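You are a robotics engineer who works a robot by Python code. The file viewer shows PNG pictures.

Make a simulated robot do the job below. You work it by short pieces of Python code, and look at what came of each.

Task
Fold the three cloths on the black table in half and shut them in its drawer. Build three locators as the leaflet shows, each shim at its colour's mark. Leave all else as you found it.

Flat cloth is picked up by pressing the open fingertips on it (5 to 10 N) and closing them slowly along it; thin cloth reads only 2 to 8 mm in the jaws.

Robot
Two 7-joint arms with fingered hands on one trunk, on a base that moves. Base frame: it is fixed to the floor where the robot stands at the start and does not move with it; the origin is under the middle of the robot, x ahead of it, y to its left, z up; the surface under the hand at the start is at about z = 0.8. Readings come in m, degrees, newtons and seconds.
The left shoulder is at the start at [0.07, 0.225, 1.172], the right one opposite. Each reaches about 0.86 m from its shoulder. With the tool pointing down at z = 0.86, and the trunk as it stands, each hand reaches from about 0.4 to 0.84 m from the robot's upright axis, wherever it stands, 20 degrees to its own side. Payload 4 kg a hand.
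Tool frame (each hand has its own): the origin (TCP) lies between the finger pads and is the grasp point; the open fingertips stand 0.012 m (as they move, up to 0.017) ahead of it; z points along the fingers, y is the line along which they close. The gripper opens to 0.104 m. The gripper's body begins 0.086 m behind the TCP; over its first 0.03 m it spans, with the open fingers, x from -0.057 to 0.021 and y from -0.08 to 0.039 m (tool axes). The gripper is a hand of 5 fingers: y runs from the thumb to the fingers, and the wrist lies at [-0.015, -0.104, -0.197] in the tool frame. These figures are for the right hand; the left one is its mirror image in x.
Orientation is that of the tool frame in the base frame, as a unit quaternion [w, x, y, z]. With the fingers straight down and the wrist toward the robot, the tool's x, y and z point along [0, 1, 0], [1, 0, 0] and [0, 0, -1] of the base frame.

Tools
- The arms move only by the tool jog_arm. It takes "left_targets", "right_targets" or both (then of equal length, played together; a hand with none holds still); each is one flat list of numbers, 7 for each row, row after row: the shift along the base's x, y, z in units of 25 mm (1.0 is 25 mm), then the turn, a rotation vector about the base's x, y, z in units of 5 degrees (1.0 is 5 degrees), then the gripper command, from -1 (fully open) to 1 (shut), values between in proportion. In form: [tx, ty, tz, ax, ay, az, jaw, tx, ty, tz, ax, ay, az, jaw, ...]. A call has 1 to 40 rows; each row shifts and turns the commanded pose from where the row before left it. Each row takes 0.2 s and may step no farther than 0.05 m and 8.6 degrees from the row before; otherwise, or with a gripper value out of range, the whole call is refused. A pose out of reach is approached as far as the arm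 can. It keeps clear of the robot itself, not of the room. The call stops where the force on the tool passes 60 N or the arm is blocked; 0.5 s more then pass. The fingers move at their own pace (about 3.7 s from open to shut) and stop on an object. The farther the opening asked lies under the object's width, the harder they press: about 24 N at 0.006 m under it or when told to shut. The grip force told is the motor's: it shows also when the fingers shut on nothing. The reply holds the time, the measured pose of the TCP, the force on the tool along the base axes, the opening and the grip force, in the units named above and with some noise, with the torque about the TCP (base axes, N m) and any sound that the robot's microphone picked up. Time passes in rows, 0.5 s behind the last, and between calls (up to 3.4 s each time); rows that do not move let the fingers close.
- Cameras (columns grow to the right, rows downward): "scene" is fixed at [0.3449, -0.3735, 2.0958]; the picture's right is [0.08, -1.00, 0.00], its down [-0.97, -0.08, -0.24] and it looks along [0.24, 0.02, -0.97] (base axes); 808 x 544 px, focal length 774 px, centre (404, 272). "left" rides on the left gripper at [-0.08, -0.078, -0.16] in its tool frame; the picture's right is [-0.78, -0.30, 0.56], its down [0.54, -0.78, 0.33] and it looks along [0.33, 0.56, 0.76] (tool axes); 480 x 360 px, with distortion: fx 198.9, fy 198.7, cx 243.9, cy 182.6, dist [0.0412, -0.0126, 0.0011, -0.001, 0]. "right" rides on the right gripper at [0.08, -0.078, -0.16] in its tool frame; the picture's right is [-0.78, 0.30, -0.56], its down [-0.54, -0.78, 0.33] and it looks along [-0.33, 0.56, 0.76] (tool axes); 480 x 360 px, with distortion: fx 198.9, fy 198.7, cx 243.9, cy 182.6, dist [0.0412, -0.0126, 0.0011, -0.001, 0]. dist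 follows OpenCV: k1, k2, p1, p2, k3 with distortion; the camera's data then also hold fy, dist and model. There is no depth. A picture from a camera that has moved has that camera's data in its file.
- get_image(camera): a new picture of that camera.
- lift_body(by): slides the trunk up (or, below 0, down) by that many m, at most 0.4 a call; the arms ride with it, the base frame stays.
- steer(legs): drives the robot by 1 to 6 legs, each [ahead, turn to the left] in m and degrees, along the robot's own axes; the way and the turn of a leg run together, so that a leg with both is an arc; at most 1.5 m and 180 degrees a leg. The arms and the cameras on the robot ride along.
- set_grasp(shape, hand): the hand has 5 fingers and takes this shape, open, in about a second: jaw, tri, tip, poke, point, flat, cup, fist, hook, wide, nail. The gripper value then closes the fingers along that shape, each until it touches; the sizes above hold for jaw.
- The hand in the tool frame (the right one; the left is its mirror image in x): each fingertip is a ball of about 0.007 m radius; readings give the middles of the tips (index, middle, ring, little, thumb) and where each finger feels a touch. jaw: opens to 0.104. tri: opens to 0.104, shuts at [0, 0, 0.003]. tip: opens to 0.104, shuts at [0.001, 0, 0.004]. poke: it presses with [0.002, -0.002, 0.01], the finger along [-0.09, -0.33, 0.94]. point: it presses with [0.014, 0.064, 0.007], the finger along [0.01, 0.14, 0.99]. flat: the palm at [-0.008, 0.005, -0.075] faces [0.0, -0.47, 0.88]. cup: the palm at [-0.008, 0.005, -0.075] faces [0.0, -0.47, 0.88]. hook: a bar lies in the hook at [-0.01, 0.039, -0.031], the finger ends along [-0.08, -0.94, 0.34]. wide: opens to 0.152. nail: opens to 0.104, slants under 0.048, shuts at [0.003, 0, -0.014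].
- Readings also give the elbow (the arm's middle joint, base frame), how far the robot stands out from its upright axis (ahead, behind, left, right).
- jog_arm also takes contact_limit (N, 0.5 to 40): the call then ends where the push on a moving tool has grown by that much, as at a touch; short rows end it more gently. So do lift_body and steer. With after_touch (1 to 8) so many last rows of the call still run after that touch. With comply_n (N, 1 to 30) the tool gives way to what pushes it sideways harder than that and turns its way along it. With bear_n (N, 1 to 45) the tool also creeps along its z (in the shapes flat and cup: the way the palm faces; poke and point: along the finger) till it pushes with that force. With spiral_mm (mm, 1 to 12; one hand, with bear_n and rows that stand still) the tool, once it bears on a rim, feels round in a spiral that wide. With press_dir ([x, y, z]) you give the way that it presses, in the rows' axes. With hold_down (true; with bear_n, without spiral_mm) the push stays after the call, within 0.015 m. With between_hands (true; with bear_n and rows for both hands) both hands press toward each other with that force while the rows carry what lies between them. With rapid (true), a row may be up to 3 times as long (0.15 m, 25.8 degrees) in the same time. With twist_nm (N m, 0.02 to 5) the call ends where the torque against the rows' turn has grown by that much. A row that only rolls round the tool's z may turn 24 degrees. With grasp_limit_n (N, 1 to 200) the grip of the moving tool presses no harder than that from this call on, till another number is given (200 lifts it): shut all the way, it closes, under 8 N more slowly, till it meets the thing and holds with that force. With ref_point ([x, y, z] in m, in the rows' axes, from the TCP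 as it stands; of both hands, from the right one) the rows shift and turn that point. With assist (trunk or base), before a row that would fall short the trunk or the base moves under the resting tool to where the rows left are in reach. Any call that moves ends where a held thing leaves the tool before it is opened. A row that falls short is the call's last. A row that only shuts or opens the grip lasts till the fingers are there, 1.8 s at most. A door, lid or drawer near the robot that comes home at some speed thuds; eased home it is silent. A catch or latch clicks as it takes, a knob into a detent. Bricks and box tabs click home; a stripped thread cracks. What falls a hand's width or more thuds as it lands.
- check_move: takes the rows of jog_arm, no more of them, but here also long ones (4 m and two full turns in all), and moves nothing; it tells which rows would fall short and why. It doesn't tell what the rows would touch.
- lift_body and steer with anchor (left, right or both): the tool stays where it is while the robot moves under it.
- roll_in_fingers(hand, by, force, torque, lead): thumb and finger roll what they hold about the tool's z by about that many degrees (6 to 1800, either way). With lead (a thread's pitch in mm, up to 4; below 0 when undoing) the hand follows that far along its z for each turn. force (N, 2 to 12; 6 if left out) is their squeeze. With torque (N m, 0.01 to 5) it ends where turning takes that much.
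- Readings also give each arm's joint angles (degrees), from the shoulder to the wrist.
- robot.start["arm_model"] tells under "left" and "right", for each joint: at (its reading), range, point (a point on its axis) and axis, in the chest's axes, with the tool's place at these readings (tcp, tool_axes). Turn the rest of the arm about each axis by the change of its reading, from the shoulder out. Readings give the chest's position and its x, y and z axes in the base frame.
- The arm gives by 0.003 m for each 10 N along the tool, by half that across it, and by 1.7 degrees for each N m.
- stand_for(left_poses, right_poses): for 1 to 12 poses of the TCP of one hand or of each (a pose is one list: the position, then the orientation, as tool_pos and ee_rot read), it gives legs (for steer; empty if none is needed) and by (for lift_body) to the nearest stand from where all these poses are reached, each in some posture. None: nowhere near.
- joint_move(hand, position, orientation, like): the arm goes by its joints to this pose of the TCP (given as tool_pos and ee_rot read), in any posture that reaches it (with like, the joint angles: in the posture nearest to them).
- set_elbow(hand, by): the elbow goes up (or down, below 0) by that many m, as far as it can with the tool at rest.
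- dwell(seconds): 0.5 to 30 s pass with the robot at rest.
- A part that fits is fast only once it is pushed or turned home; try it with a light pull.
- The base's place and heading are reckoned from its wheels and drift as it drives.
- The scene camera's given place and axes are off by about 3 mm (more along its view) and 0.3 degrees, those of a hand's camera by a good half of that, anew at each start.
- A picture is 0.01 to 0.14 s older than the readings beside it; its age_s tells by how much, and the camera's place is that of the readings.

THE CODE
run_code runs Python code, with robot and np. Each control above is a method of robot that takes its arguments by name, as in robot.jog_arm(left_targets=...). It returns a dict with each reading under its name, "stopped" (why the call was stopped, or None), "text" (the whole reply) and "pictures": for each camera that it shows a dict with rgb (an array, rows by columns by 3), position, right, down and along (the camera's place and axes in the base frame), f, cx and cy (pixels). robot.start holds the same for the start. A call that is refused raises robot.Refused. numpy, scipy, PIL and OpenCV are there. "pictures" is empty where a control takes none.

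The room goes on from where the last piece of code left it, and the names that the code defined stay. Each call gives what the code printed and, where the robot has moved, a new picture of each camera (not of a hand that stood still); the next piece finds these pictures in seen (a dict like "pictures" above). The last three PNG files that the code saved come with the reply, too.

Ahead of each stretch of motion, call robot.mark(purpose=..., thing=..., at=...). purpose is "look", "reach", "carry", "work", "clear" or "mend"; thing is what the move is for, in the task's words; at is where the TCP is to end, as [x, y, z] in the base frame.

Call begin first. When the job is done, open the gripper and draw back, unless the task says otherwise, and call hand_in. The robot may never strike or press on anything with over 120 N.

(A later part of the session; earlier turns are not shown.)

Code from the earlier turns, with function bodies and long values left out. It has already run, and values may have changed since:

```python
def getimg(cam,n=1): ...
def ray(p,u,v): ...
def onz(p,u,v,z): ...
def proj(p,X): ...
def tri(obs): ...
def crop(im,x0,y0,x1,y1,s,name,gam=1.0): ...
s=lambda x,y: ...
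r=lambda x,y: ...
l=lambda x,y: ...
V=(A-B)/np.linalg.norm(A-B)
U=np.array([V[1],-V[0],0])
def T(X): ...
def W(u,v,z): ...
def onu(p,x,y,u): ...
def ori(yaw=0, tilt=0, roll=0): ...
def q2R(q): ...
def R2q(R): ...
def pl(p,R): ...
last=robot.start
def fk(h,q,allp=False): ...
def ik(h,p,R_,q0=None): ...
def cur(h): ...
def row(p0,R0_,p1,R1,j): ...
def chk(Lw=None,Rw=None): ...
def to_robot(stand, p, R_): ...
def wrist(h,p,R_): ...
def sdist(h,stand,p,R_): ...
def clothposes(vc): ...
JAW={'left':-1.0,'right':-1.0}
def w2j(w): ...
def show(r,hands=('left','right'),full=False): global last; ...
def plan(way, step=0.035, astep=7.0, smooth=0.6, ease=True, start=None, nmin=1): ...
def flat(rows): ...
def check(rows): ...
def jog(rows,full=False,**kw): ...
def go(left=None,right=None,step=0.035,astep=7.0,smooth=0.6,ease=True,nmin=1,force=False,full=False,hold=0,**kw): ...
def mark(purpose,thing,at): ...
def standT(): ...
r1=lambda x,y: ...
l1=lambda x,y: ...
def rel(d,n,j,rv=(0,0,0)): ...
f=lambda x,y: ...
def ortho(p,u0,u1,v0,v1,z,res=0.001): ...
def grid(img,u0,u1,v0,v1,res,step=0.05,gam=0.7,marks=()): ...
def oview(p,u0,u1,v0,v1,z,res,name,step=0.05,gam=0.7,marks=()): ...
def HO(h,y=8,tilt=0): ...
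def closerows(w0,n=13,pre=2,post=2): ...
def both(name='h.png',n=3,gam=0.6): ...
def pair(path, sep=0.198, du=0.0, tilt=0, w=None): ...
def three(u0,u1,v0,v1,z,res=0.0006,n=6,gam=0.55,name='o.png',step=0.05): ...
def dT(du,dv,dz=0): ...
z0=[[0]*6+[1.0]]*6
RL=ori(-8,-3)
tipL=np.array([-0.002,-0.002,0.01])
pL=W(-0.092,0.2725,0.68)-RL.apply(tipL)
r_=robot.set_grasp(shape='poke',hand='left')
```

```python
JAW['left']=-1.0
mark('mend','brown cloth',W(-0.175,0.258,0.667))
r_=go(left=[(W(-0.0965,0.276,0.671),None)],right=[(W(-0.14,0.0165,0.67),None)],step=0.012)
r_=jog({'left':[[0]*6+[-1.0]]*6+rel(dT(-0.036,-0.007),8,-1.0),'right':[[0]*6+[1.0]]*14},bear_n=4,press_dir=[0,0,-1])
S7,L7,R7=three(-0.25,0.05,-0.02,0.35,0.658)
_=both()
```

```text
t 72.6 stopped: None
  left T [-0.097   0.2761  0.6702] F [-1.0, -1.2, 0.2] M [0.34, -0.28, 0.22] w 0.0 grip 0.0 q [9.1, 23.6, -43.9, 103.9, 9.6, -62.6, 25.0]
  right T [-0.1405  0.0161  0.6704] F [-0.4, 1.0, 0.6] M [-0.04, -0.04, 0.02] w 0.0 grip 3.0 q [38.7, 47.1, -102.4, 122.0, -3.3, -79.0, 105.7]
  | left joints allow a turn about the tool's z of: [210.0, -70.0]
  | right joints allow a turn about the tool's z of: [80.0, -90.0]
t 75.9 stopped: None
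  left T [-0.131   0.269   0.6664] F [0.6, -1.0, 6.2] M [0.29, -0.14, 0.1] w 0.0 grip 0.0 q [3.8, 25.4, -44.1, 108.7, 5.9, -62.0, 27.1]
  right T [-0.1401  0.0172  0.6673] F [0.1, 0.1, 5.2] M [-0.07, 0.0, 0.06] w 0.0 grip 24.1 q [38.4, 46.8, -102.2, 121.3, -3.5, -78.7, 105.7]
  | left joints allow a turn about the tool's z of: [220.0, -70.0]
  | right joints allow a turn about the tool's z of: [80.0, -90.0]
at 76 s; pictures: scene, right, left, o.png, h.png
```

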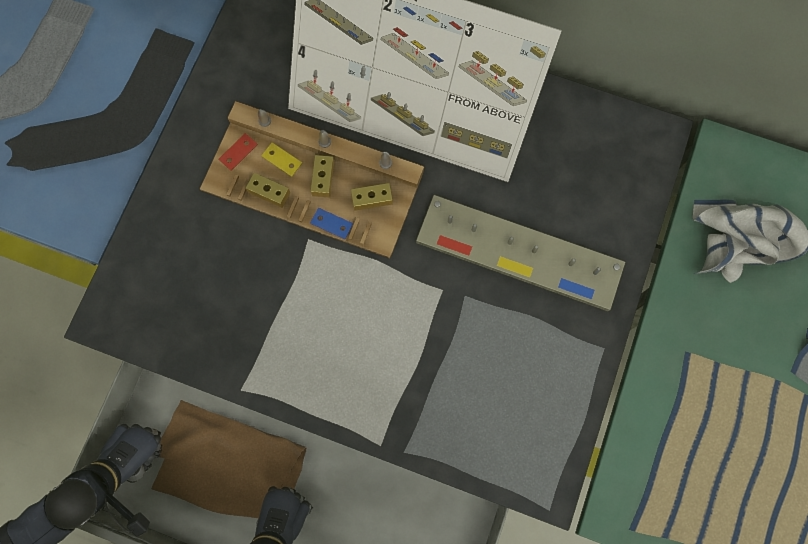

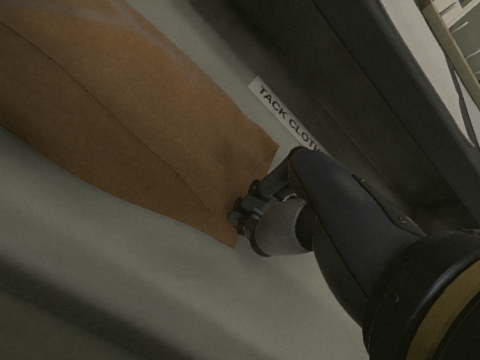

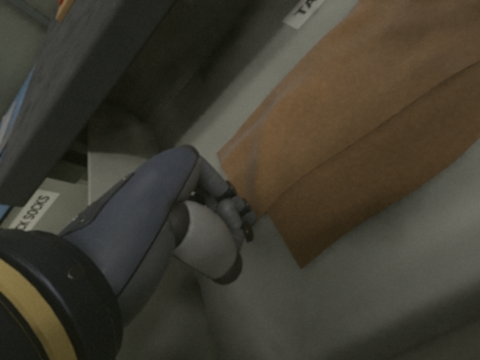

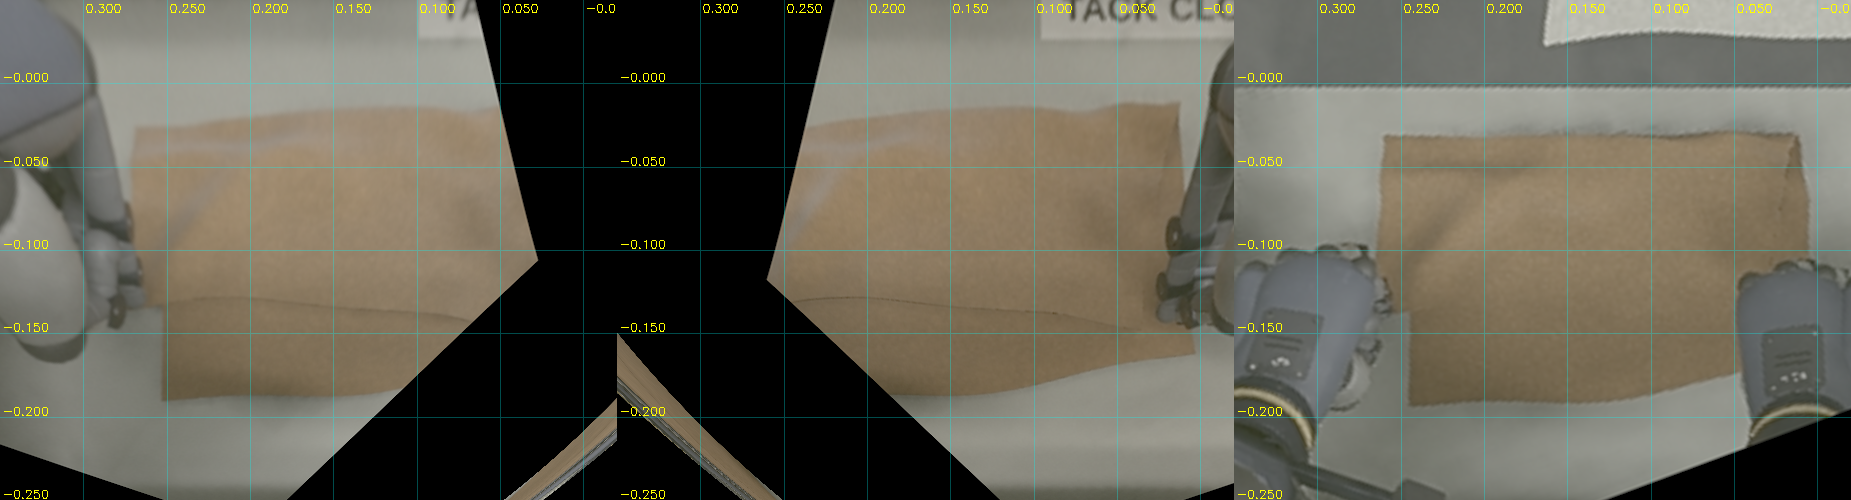

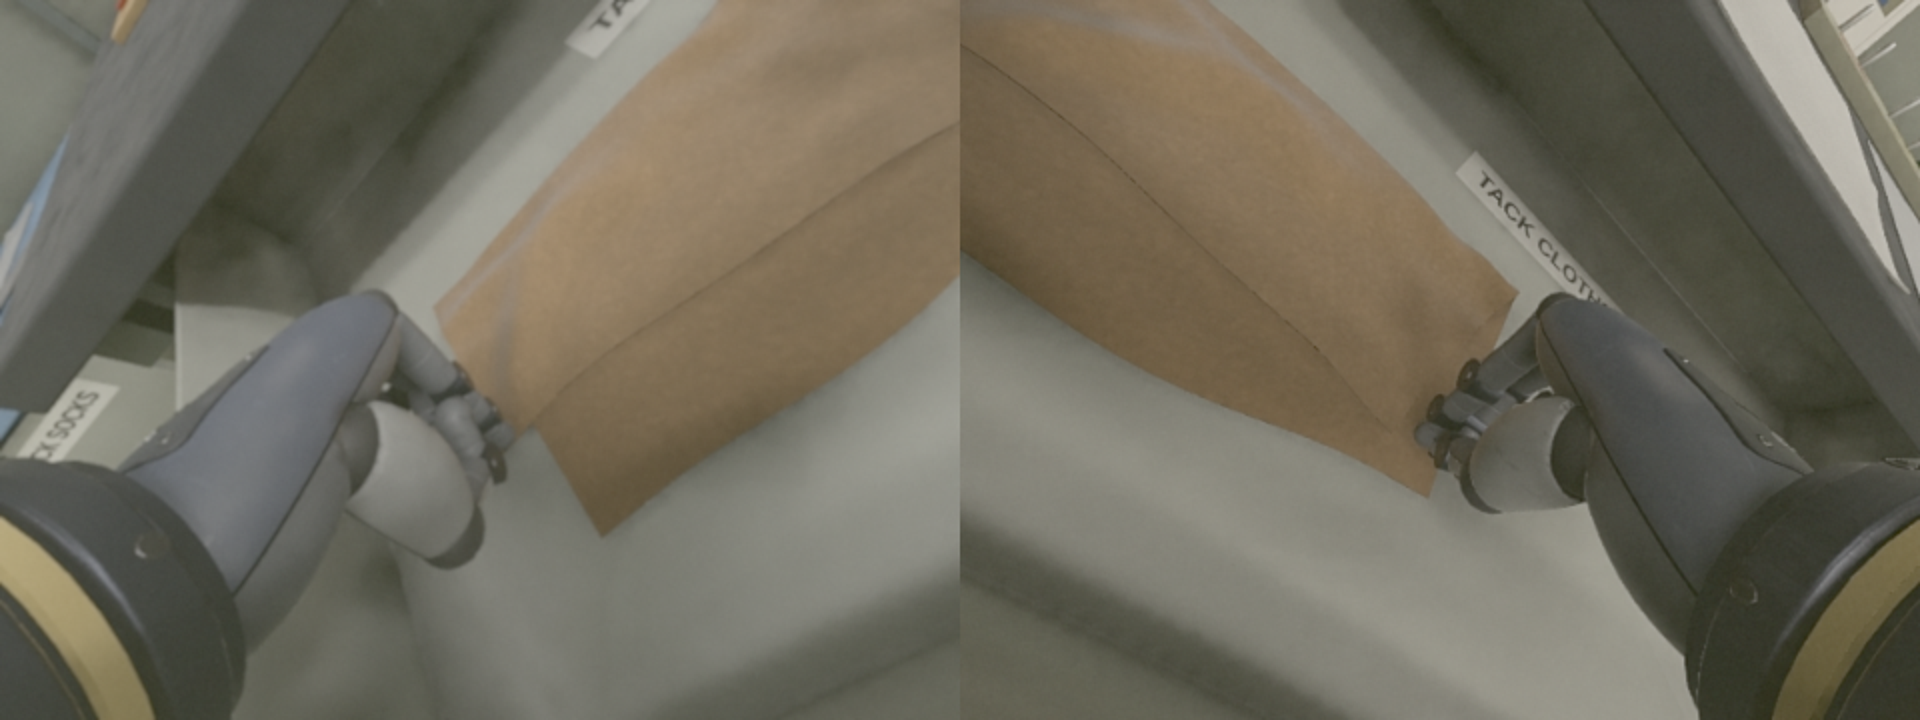

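```python
print(last['left_fingertips'][0])
r_=jog({'left':rel(dT(-0.04,-0.006),9,-1.0,V*5),'right':[[0]*6+[1.0]]*9},bear_n=4,press_dir=[0,0,-1])
S7,L7,R7=three(-0.27,0.03,-0.02,0.35,0.658)
_=both()
```

```text
[-0.0016, 0.0018, 0.0044]
t 78.1 stopped: None
  left T [-0.1718  0.2632  0.6664] F [1.2, -0.3, 5.4] M [0.22, 0.07, 0.16] w 0.0 grip 0.0 q [0.9, 26.9, -44.6, 113.2, 6.9, -67.5, 27.6]
  right T [-0.1406  0.017   0.6676] F [0.8, 0.5, 2.7] M [0.0, -0.07, 0.1] w 0.0 grip 23.9 q [38.3, 46.8, -102.1, 121.4, -3.6, -78.8, 105.7]
  | left_touch: [[-0.0059, 0.0039, 0.0102], -, -, -, -]
  | left joints allow a turn about the tool's z of: [230.0, -80.0]
  | right joints allow a turn about the tool's z of: [80.0, -90.0]
at 78 s; pictures: scene, left, o.png, h.png
```

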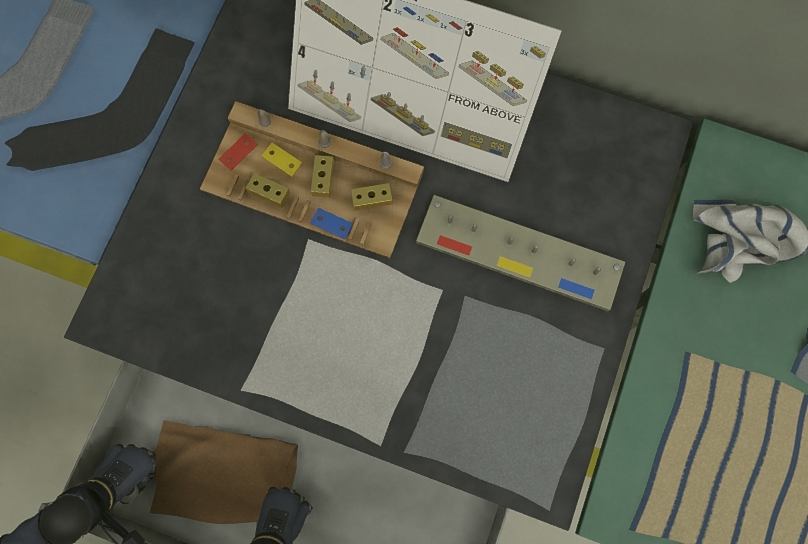

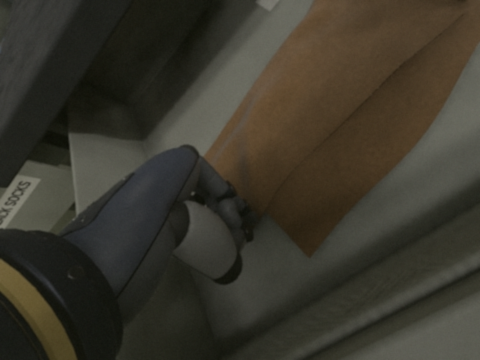

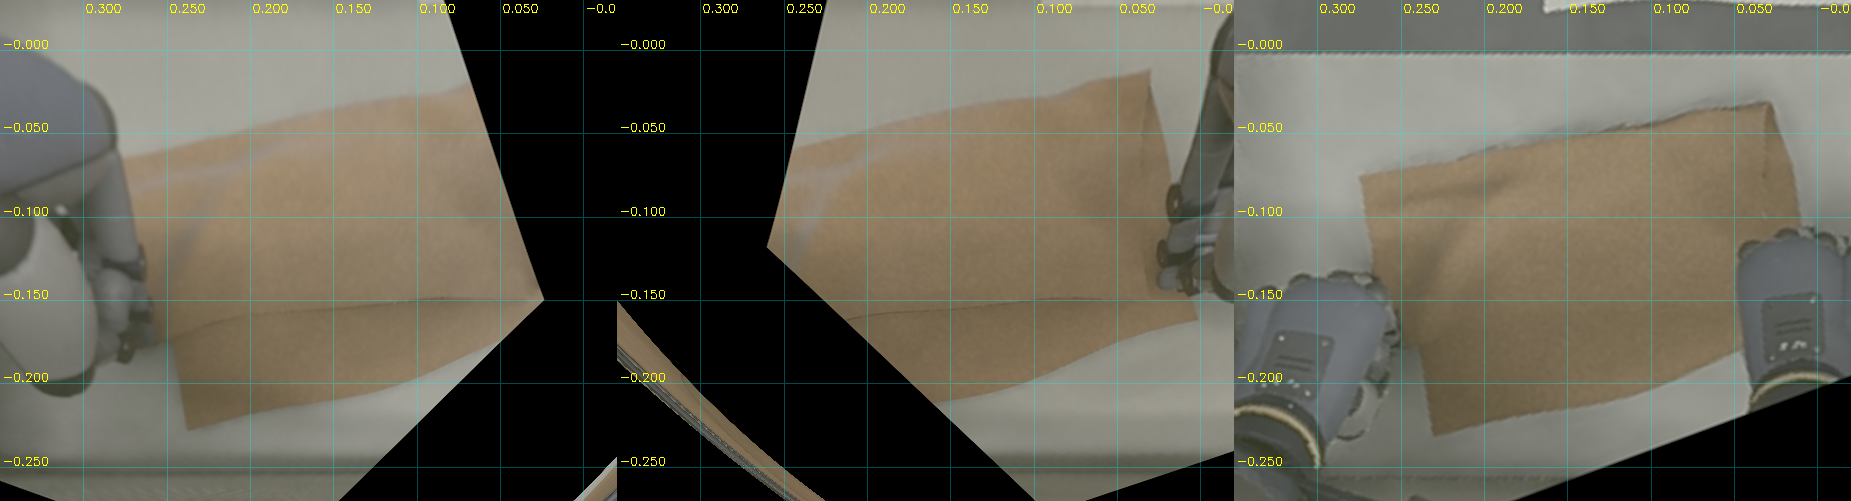

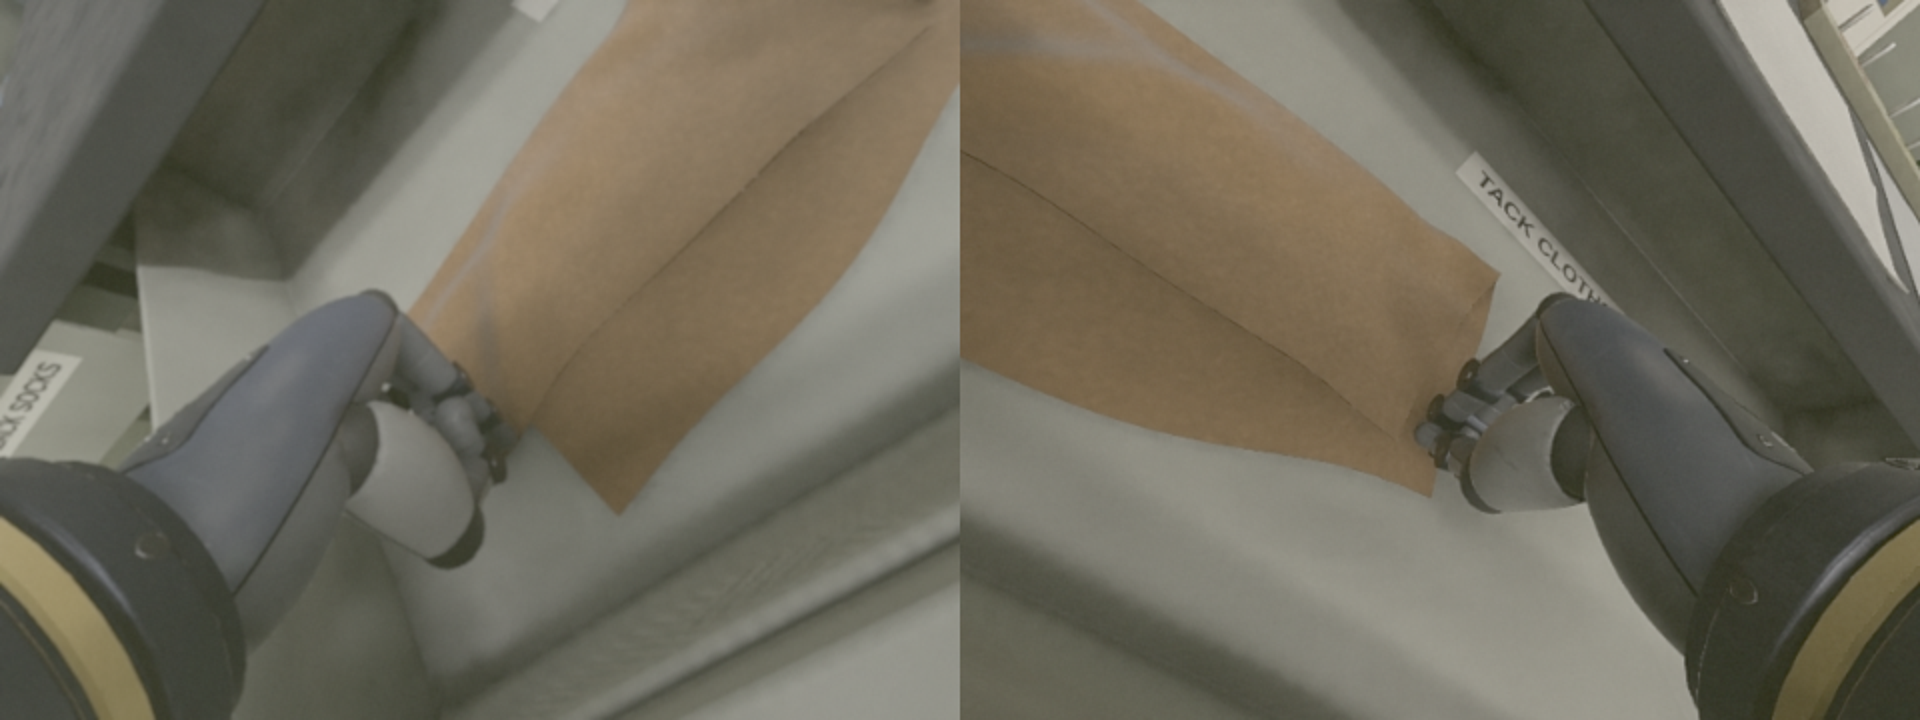

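```python
for yw in (92,80,70):
    way={'right':[(W(-0.14,0.025,0.69),ori(15,-2)),(W(-0.16,0.07,0.695),ori(yw-20)),(W(-0.203,0.16,0.69),ori(yw))]}
    rows=plan(way,step=0.025); print(yw,len(rows['right']),check(rows))
    way['right']+=[(W(-0.203,0.16,0.667),ori(yw)),(W(-0.165,0.165,0.667),ori(yw-13))]
    rows=plan(way,step=0.025); print(yw,len(rows['right']),check(rows))
```

```text
92 15 every row is in reach
92 18 every row is in reach
80 14 every row is in reach
80 16 every row is in reach
70 12 every row is in reach
70 15 every row is in reach
at 78 s; pictures: scene
```

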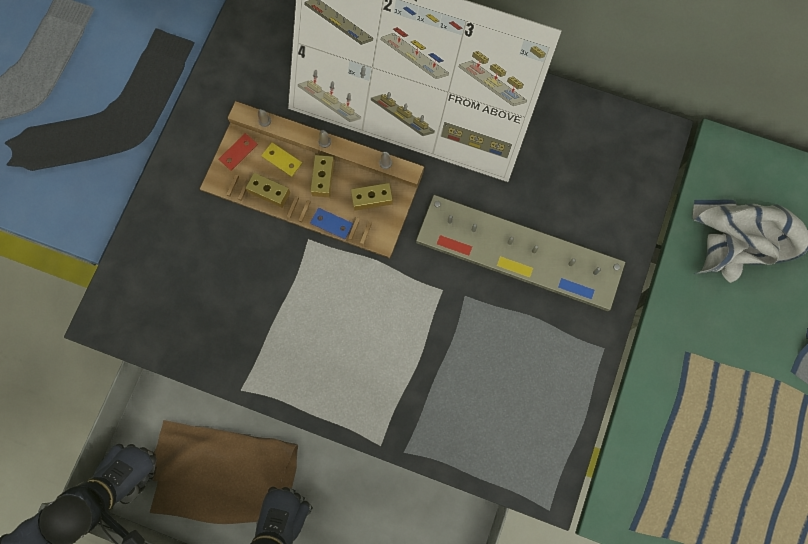

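```python
mark('mend','brown cloth',W(-0.203,0.16,0.667))
r_=go(right=[(W(-0.138,0.022,0.692),ori(15,-2))],step=0.02)
r_=robot.set_grasp(shape='tip',hand='right'); show(r_,('right',)); JAW['right']=-1.0
r_=go(right=[(W(-0.16,0.07,0.695),ori(70),0.05),(W(-0.2,0.158,0.682),ori(94),0.04)],step=0.025)
print(last['right_fingertips'])
S7,L7,R7=three(-0.27,0.03,-0.02,0.35,0.658)
_=both()
```

```text
t 79.1 stopped: None
  right T [-0.1385  0.0216  0.6904] F [-0.1, -0.2, -0.7] M [0.13, -0.01, -0.12] w 0.0 grip 3.1 q [40.8, 49.2, -102.9, 125.5, -4.0, -76.7, 99.9]
  | left_touch: [[-0.0044, 0.0038, 0.0108], -, -, -, -]
  | right joints allow a turn about the tool's z of: [80.0, -80.0]
t 80.0 stopped: None
  right T [-0.1384  0.0214  0.6903] F [-0.2, -0.2, -0.8] M [0.13, -0.03, -0.13] w 0.0941 grip 0.1 q [40.8, 49.3, -102.9, 125.5, -4.0, -76.7, 99.9]
  | left_touch: [[-0.0057, 0.0035, 0.0108], -, -, -, -]
t 83.4 stopped: None
  right T [-0.1997  0.1582  0.6822] F [-0.2, -0.3, 0.5] M [0.05, -0.05, -0.09] w 0.0398 grip 0.0 q [69.1, 27.9, -128.0, 112.5, 14.9, -27.7, 50.8]
  | right joints allow a turn about the tool's z of: [130.0, -30.0]
[[-0.0001, 0.027, 0.0044], [-0.009, -0.0037, -0.0466], [-0.0248, -0.0065, -0.0548], [-0.0362, -0.0083, -0.0624], [0.0, -0.028, 0.0032]]
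at 83 s; pictures: scene, right, o.png, h.png
```

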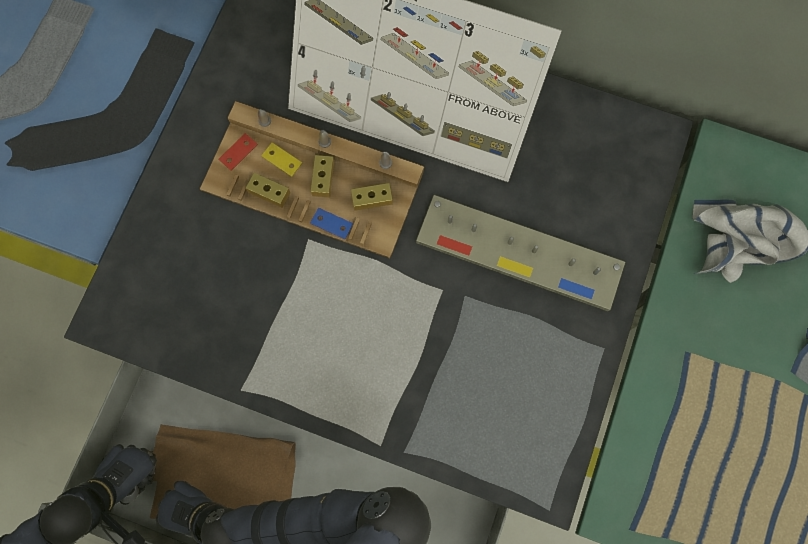

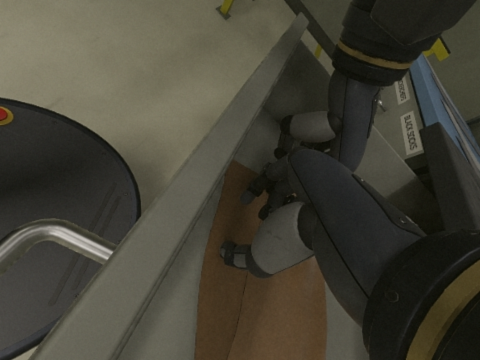

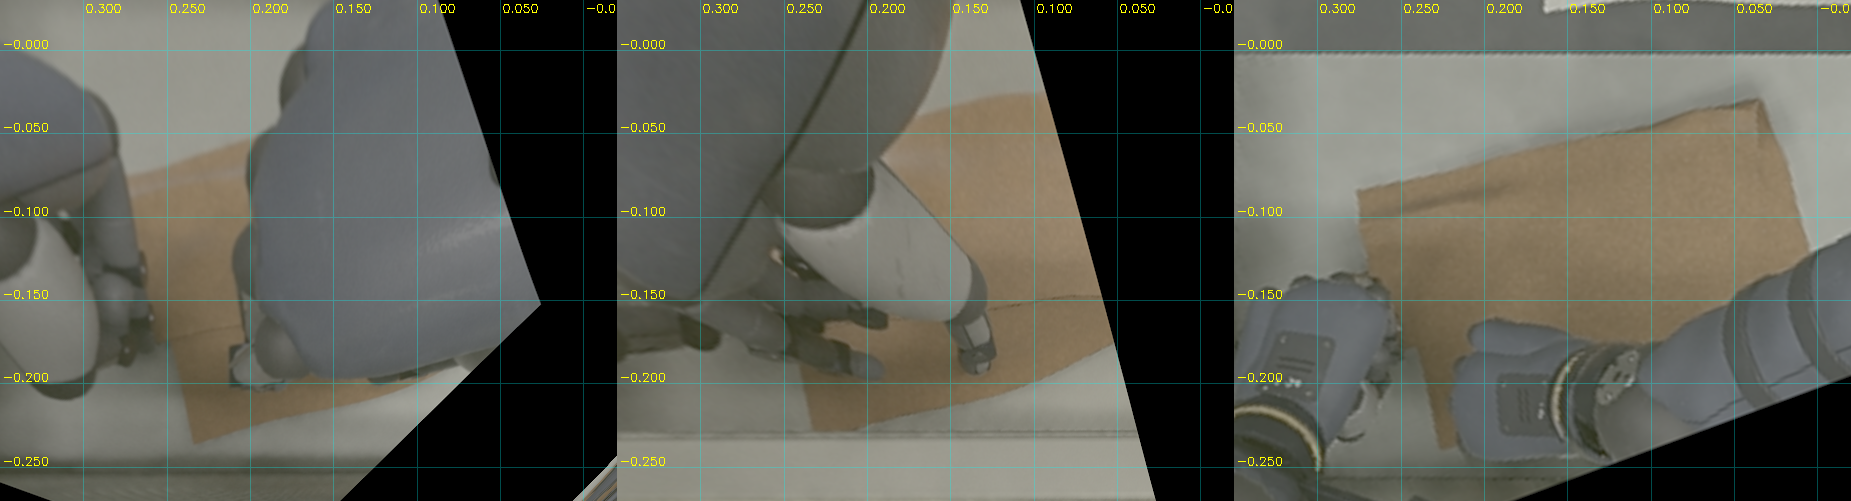

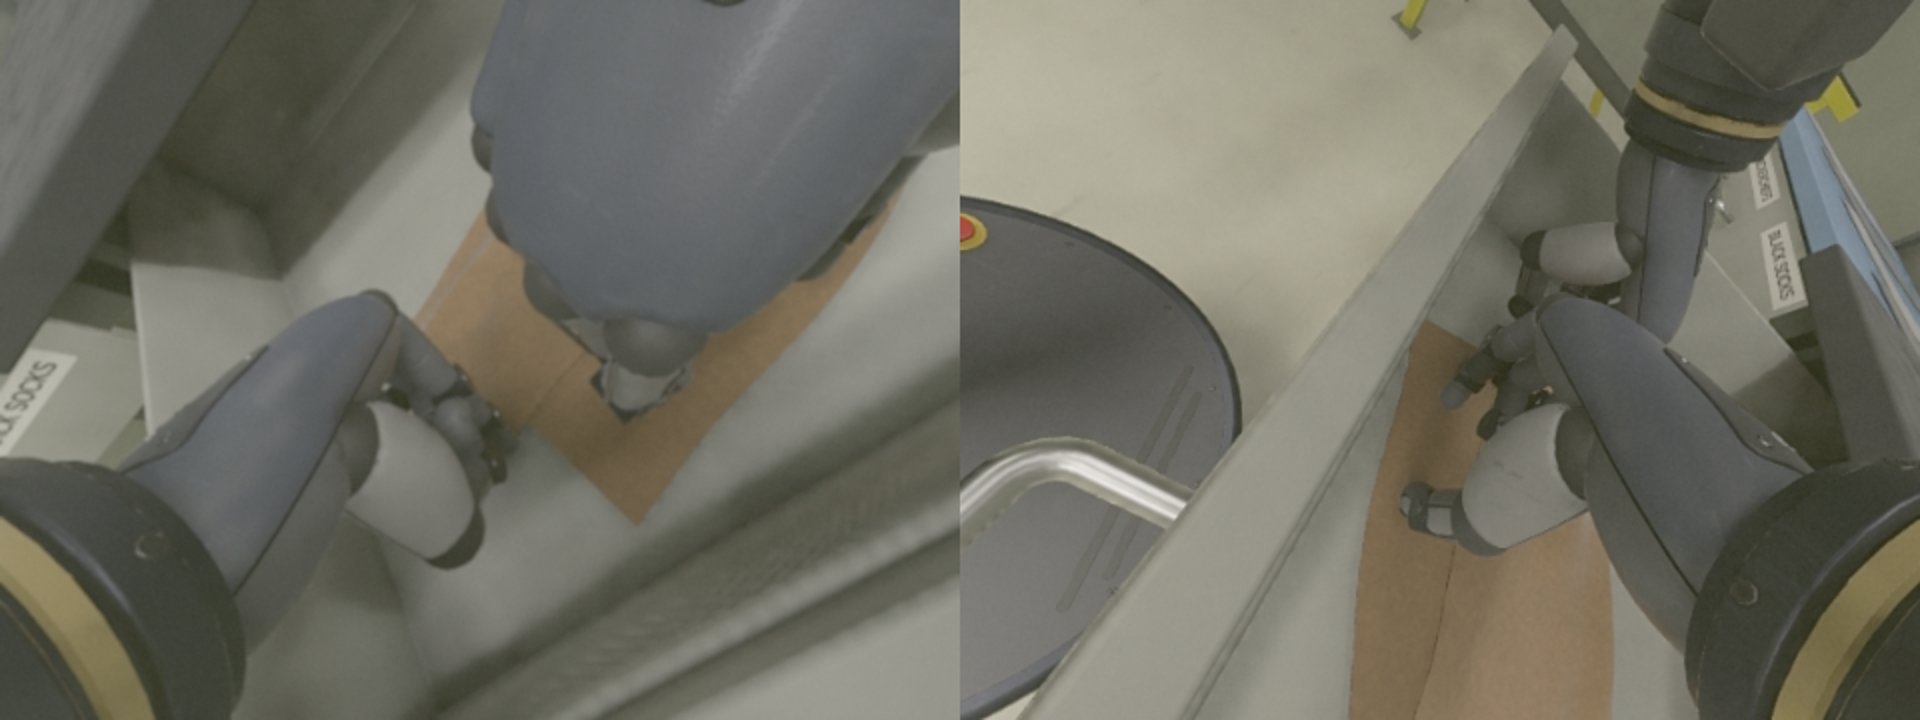

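```python
mark('mend','brown cloth',W(-0.168,0.165,0.667))
r_=go(right=[(W(-0.203,0.159,0.669),ori(98))],step=0.012)
j=JAW['right']
r_=jog({'left':[[0]*6+[-1.0]]*15,'right':[[0]*6+[j]]*5+rel(dT(0.035,0.006),10,j,(0,0,-12))},bear_n=5,press_dir=[0,0,-1])
S7,L7,R7=three(-0.27,0.03,-0.02,0.35,0.658)
_=both()
```

```text
t 84.2 stopped: None
  right T [-0.2028  0.159   0.6691] F [0.6, 0.3, 0.3] M [-0.03, 0.24, 0.15] w 0.0398 grip 0.1 q [68.8, 26.3, -129.6, 109.4, 15.0, -23.5, 48.8]
  | left_touch: [[-0.0056, 0.0031, 0.0112], -, -, -, -]
  | right joints allow a turn about the tool's z of: [140.0, -20.0]
t 87.8 stopped: None
  left T [-0.1731  0.2635  0.667 ] F [-1.0, -2.1, 4.2] M [0.47, -0.02, 0.15] w 0.0 grip 0.1 q [0.8, 27.0, -44.6, 113.3, 7.0, -67.7, 27.6]
  right T [-0.1688  0.1645  0.6674] F [-2.8, 0.4, 4.5] M [-0.18, -0.16, -0.21] w 0.0255 grip 0.4 q [65.1, 29.1, -123.3, 107.4, 15.2, -28.3, 53.3]
  | left joints allow a turn about the tool's z of: [230.0, -80.0]
  | right joints allow a turn about the tool's z of: [120.0, -30.0]
at 88 s; pictures: scene, right, o.png, h.png
```

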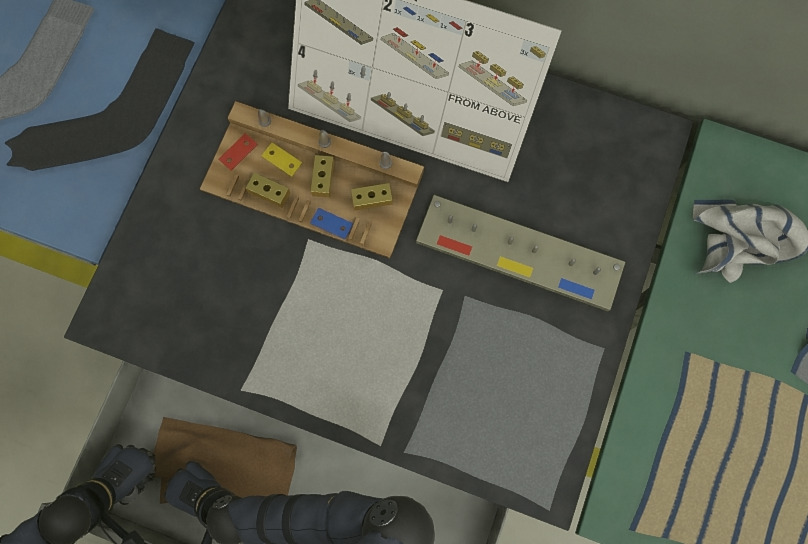

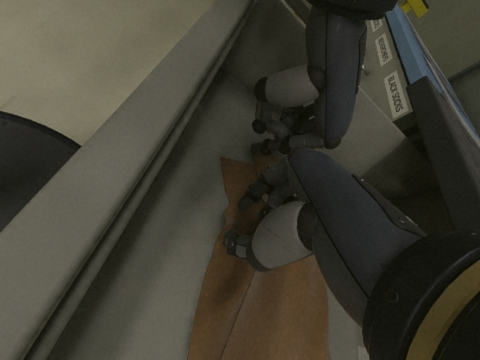

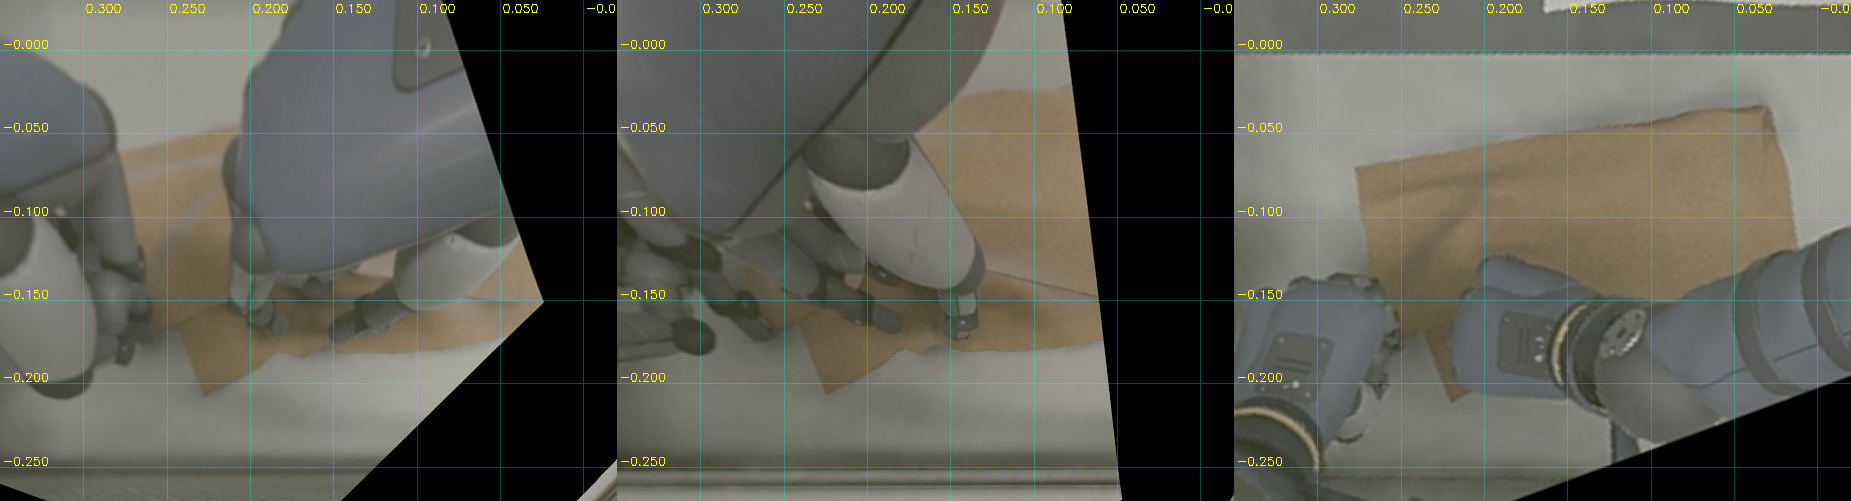

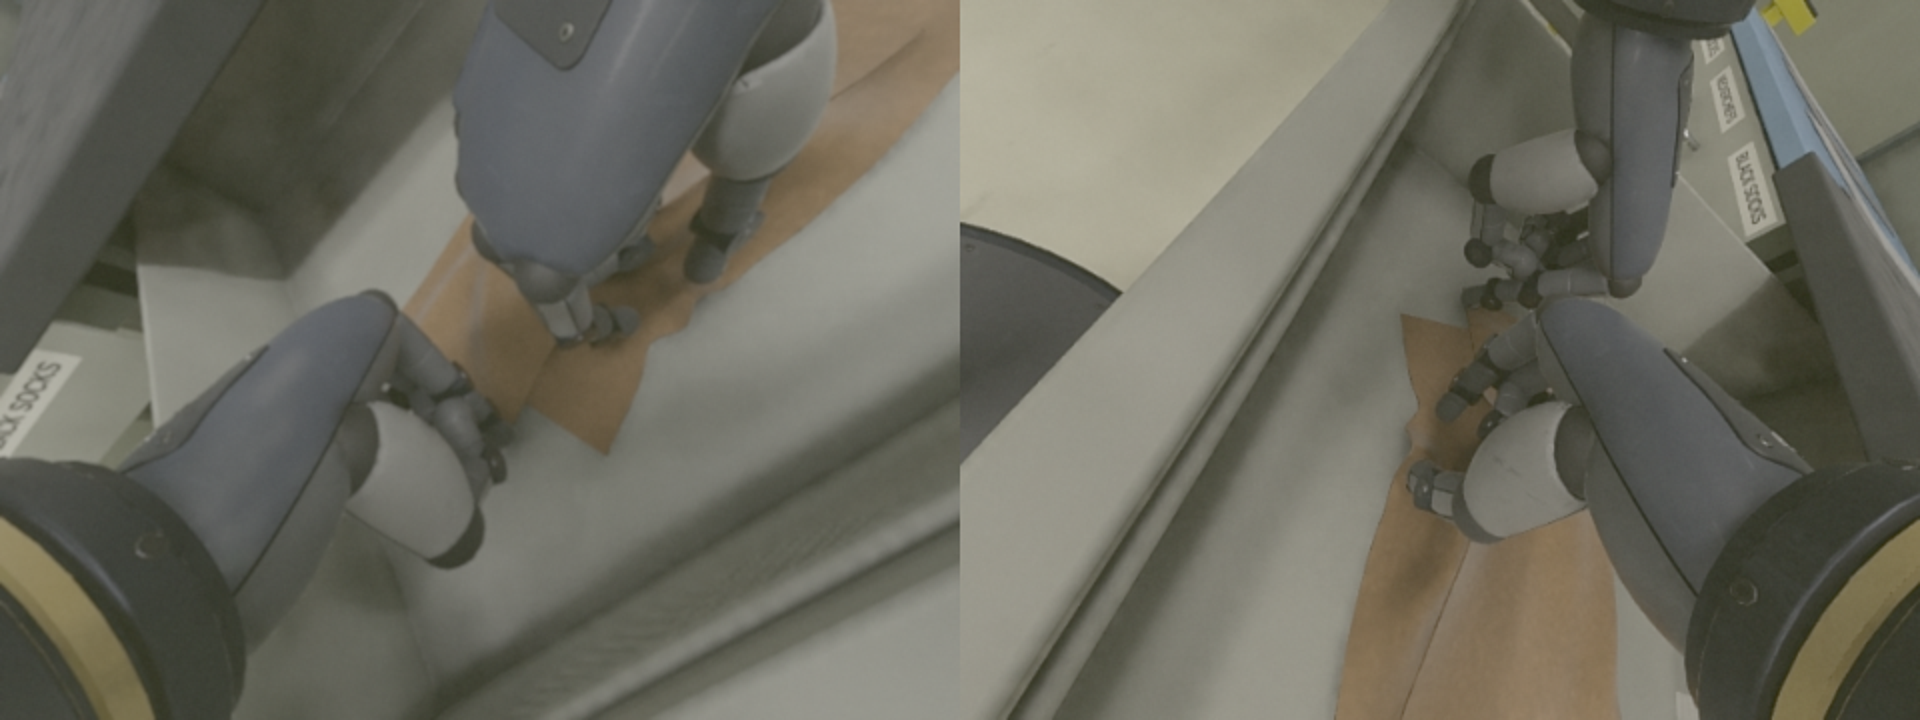

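```python
mark('clear','brown cloth',W(-0.13,-0.03,0.72))
r_=go(right=[(W(-0.168,0.16,0.70),None,0.05),(W(-0.15,0.06,0.72),ori(50),0.05),(W(-0.13,-0.03,0.725),ori(10),0.05)],step=0.03)
S7,L7,R7=three(-0.27,0.03,-0.02,0.35,0.658)
_=both()
```

```text
t 91.0 stopped: None
  right T [-0.1292 -0.0307  0.7226] F [0.0, 1.5, -0.4] M [-0.3, 0.22, -0.16] w 0.0497 grip 0.1 q [42.5, 59.4, -104.2, 132.5, -6.3, -77.1, 103.5]
  | right joints allow a turn about the tool's z of: [70.0, -80.0]
at 91 s; pictures: scene, right, o.png, h.png
```

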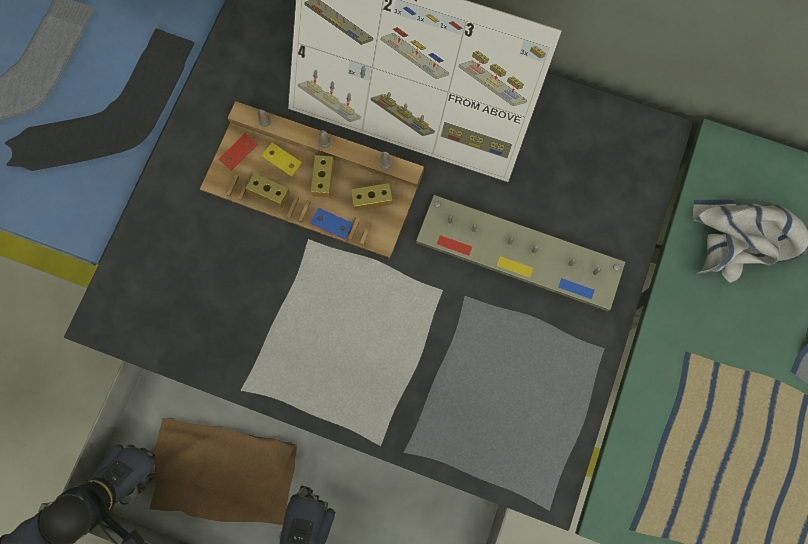

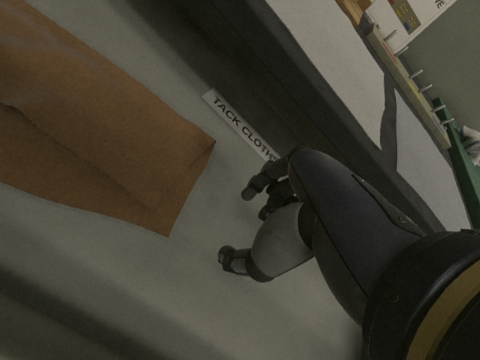

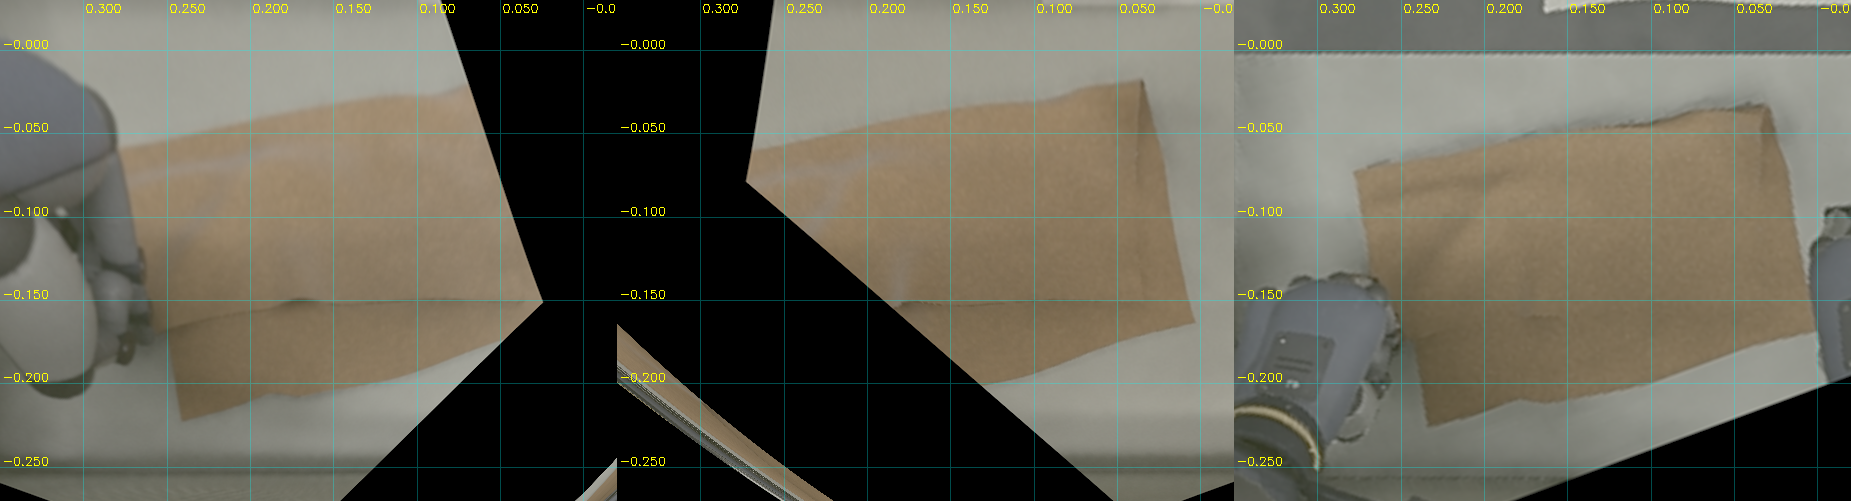

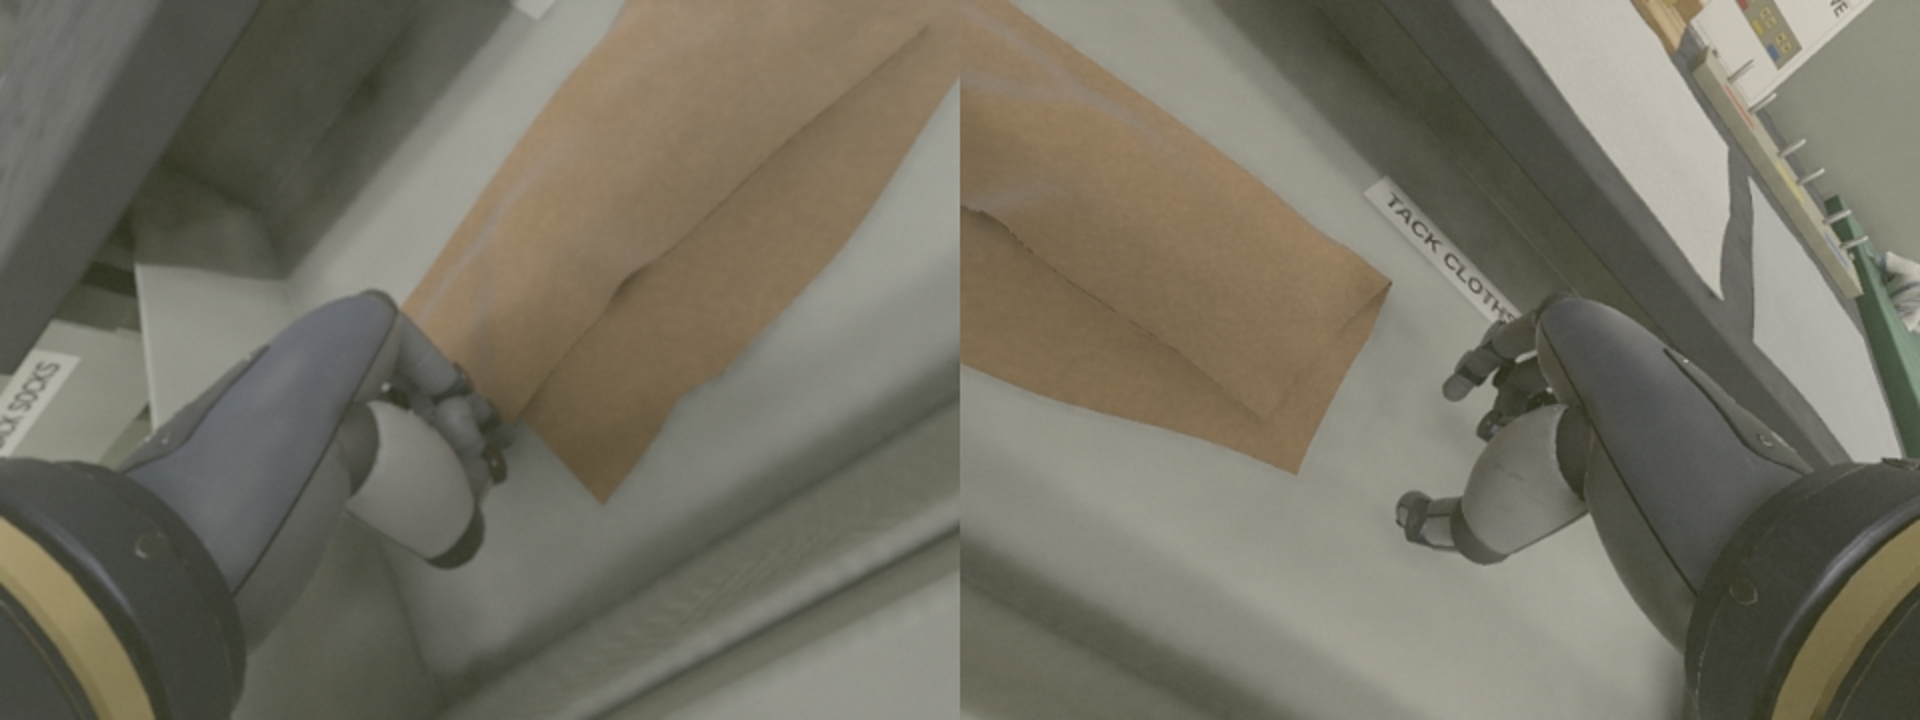

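```python
mark('mend','brown cloth',W(-0.125,0.263,0.667))
r_=go(left=[(W(-0.168,0.263,0.69),None),(W(-0.127,0.263,0.70),ori(3,0))],right=[(W(-0.14,0.0,0.70),ori(8),0.02),(W(-0.149,0.016,0.68),ori(8),0.012)],step=0.02)
r_=robot.set_grasp(shape='jaw',hand='left'); show(r_,('left',)); JAW['left']=-1.0
S7,L7,R7=three(-0.27,0.03,-0.02,0.35,0.658)
_=both()
```

```text
t 92.7 stopped: None
  left T [-0.1269  0.2631  0.6993] F [-0.3, -0.3, -0.4] M [0.11, 0.02, 0.05] w 0.0 grip 0.1 q [0.8, 21.0, -41.9, 114.3, -4.9, -69.5, 36.1]
  right T [-0.1489  0.0167  0.6803] F [1.1, -0.9, 1.2] M [0.25, 0.31, -0.02] w 0.0159 grip 0.1 q [38.0, 46.9, -104.4, 124.4, -8.6, -82.6, 107.4]
  | left joints allow a turn about the tool's z of: [240.0, -60.0]
  | right joints allow a turn about the tool's z of: [50.0, -90.0]
t 93.6 stopped: None
  left T [-0.1273  0.263   0.6991] F [-0.3, -0.2, -0.7] M [0.1, 0.0, 0.07] w 0.0943 grip 0.0 q [0.7, 21.0, -42.0, 114.3, -4.9, -69.5, 36.1]
at 96 s; pictures: scene, right, left, o.png, h.png
```

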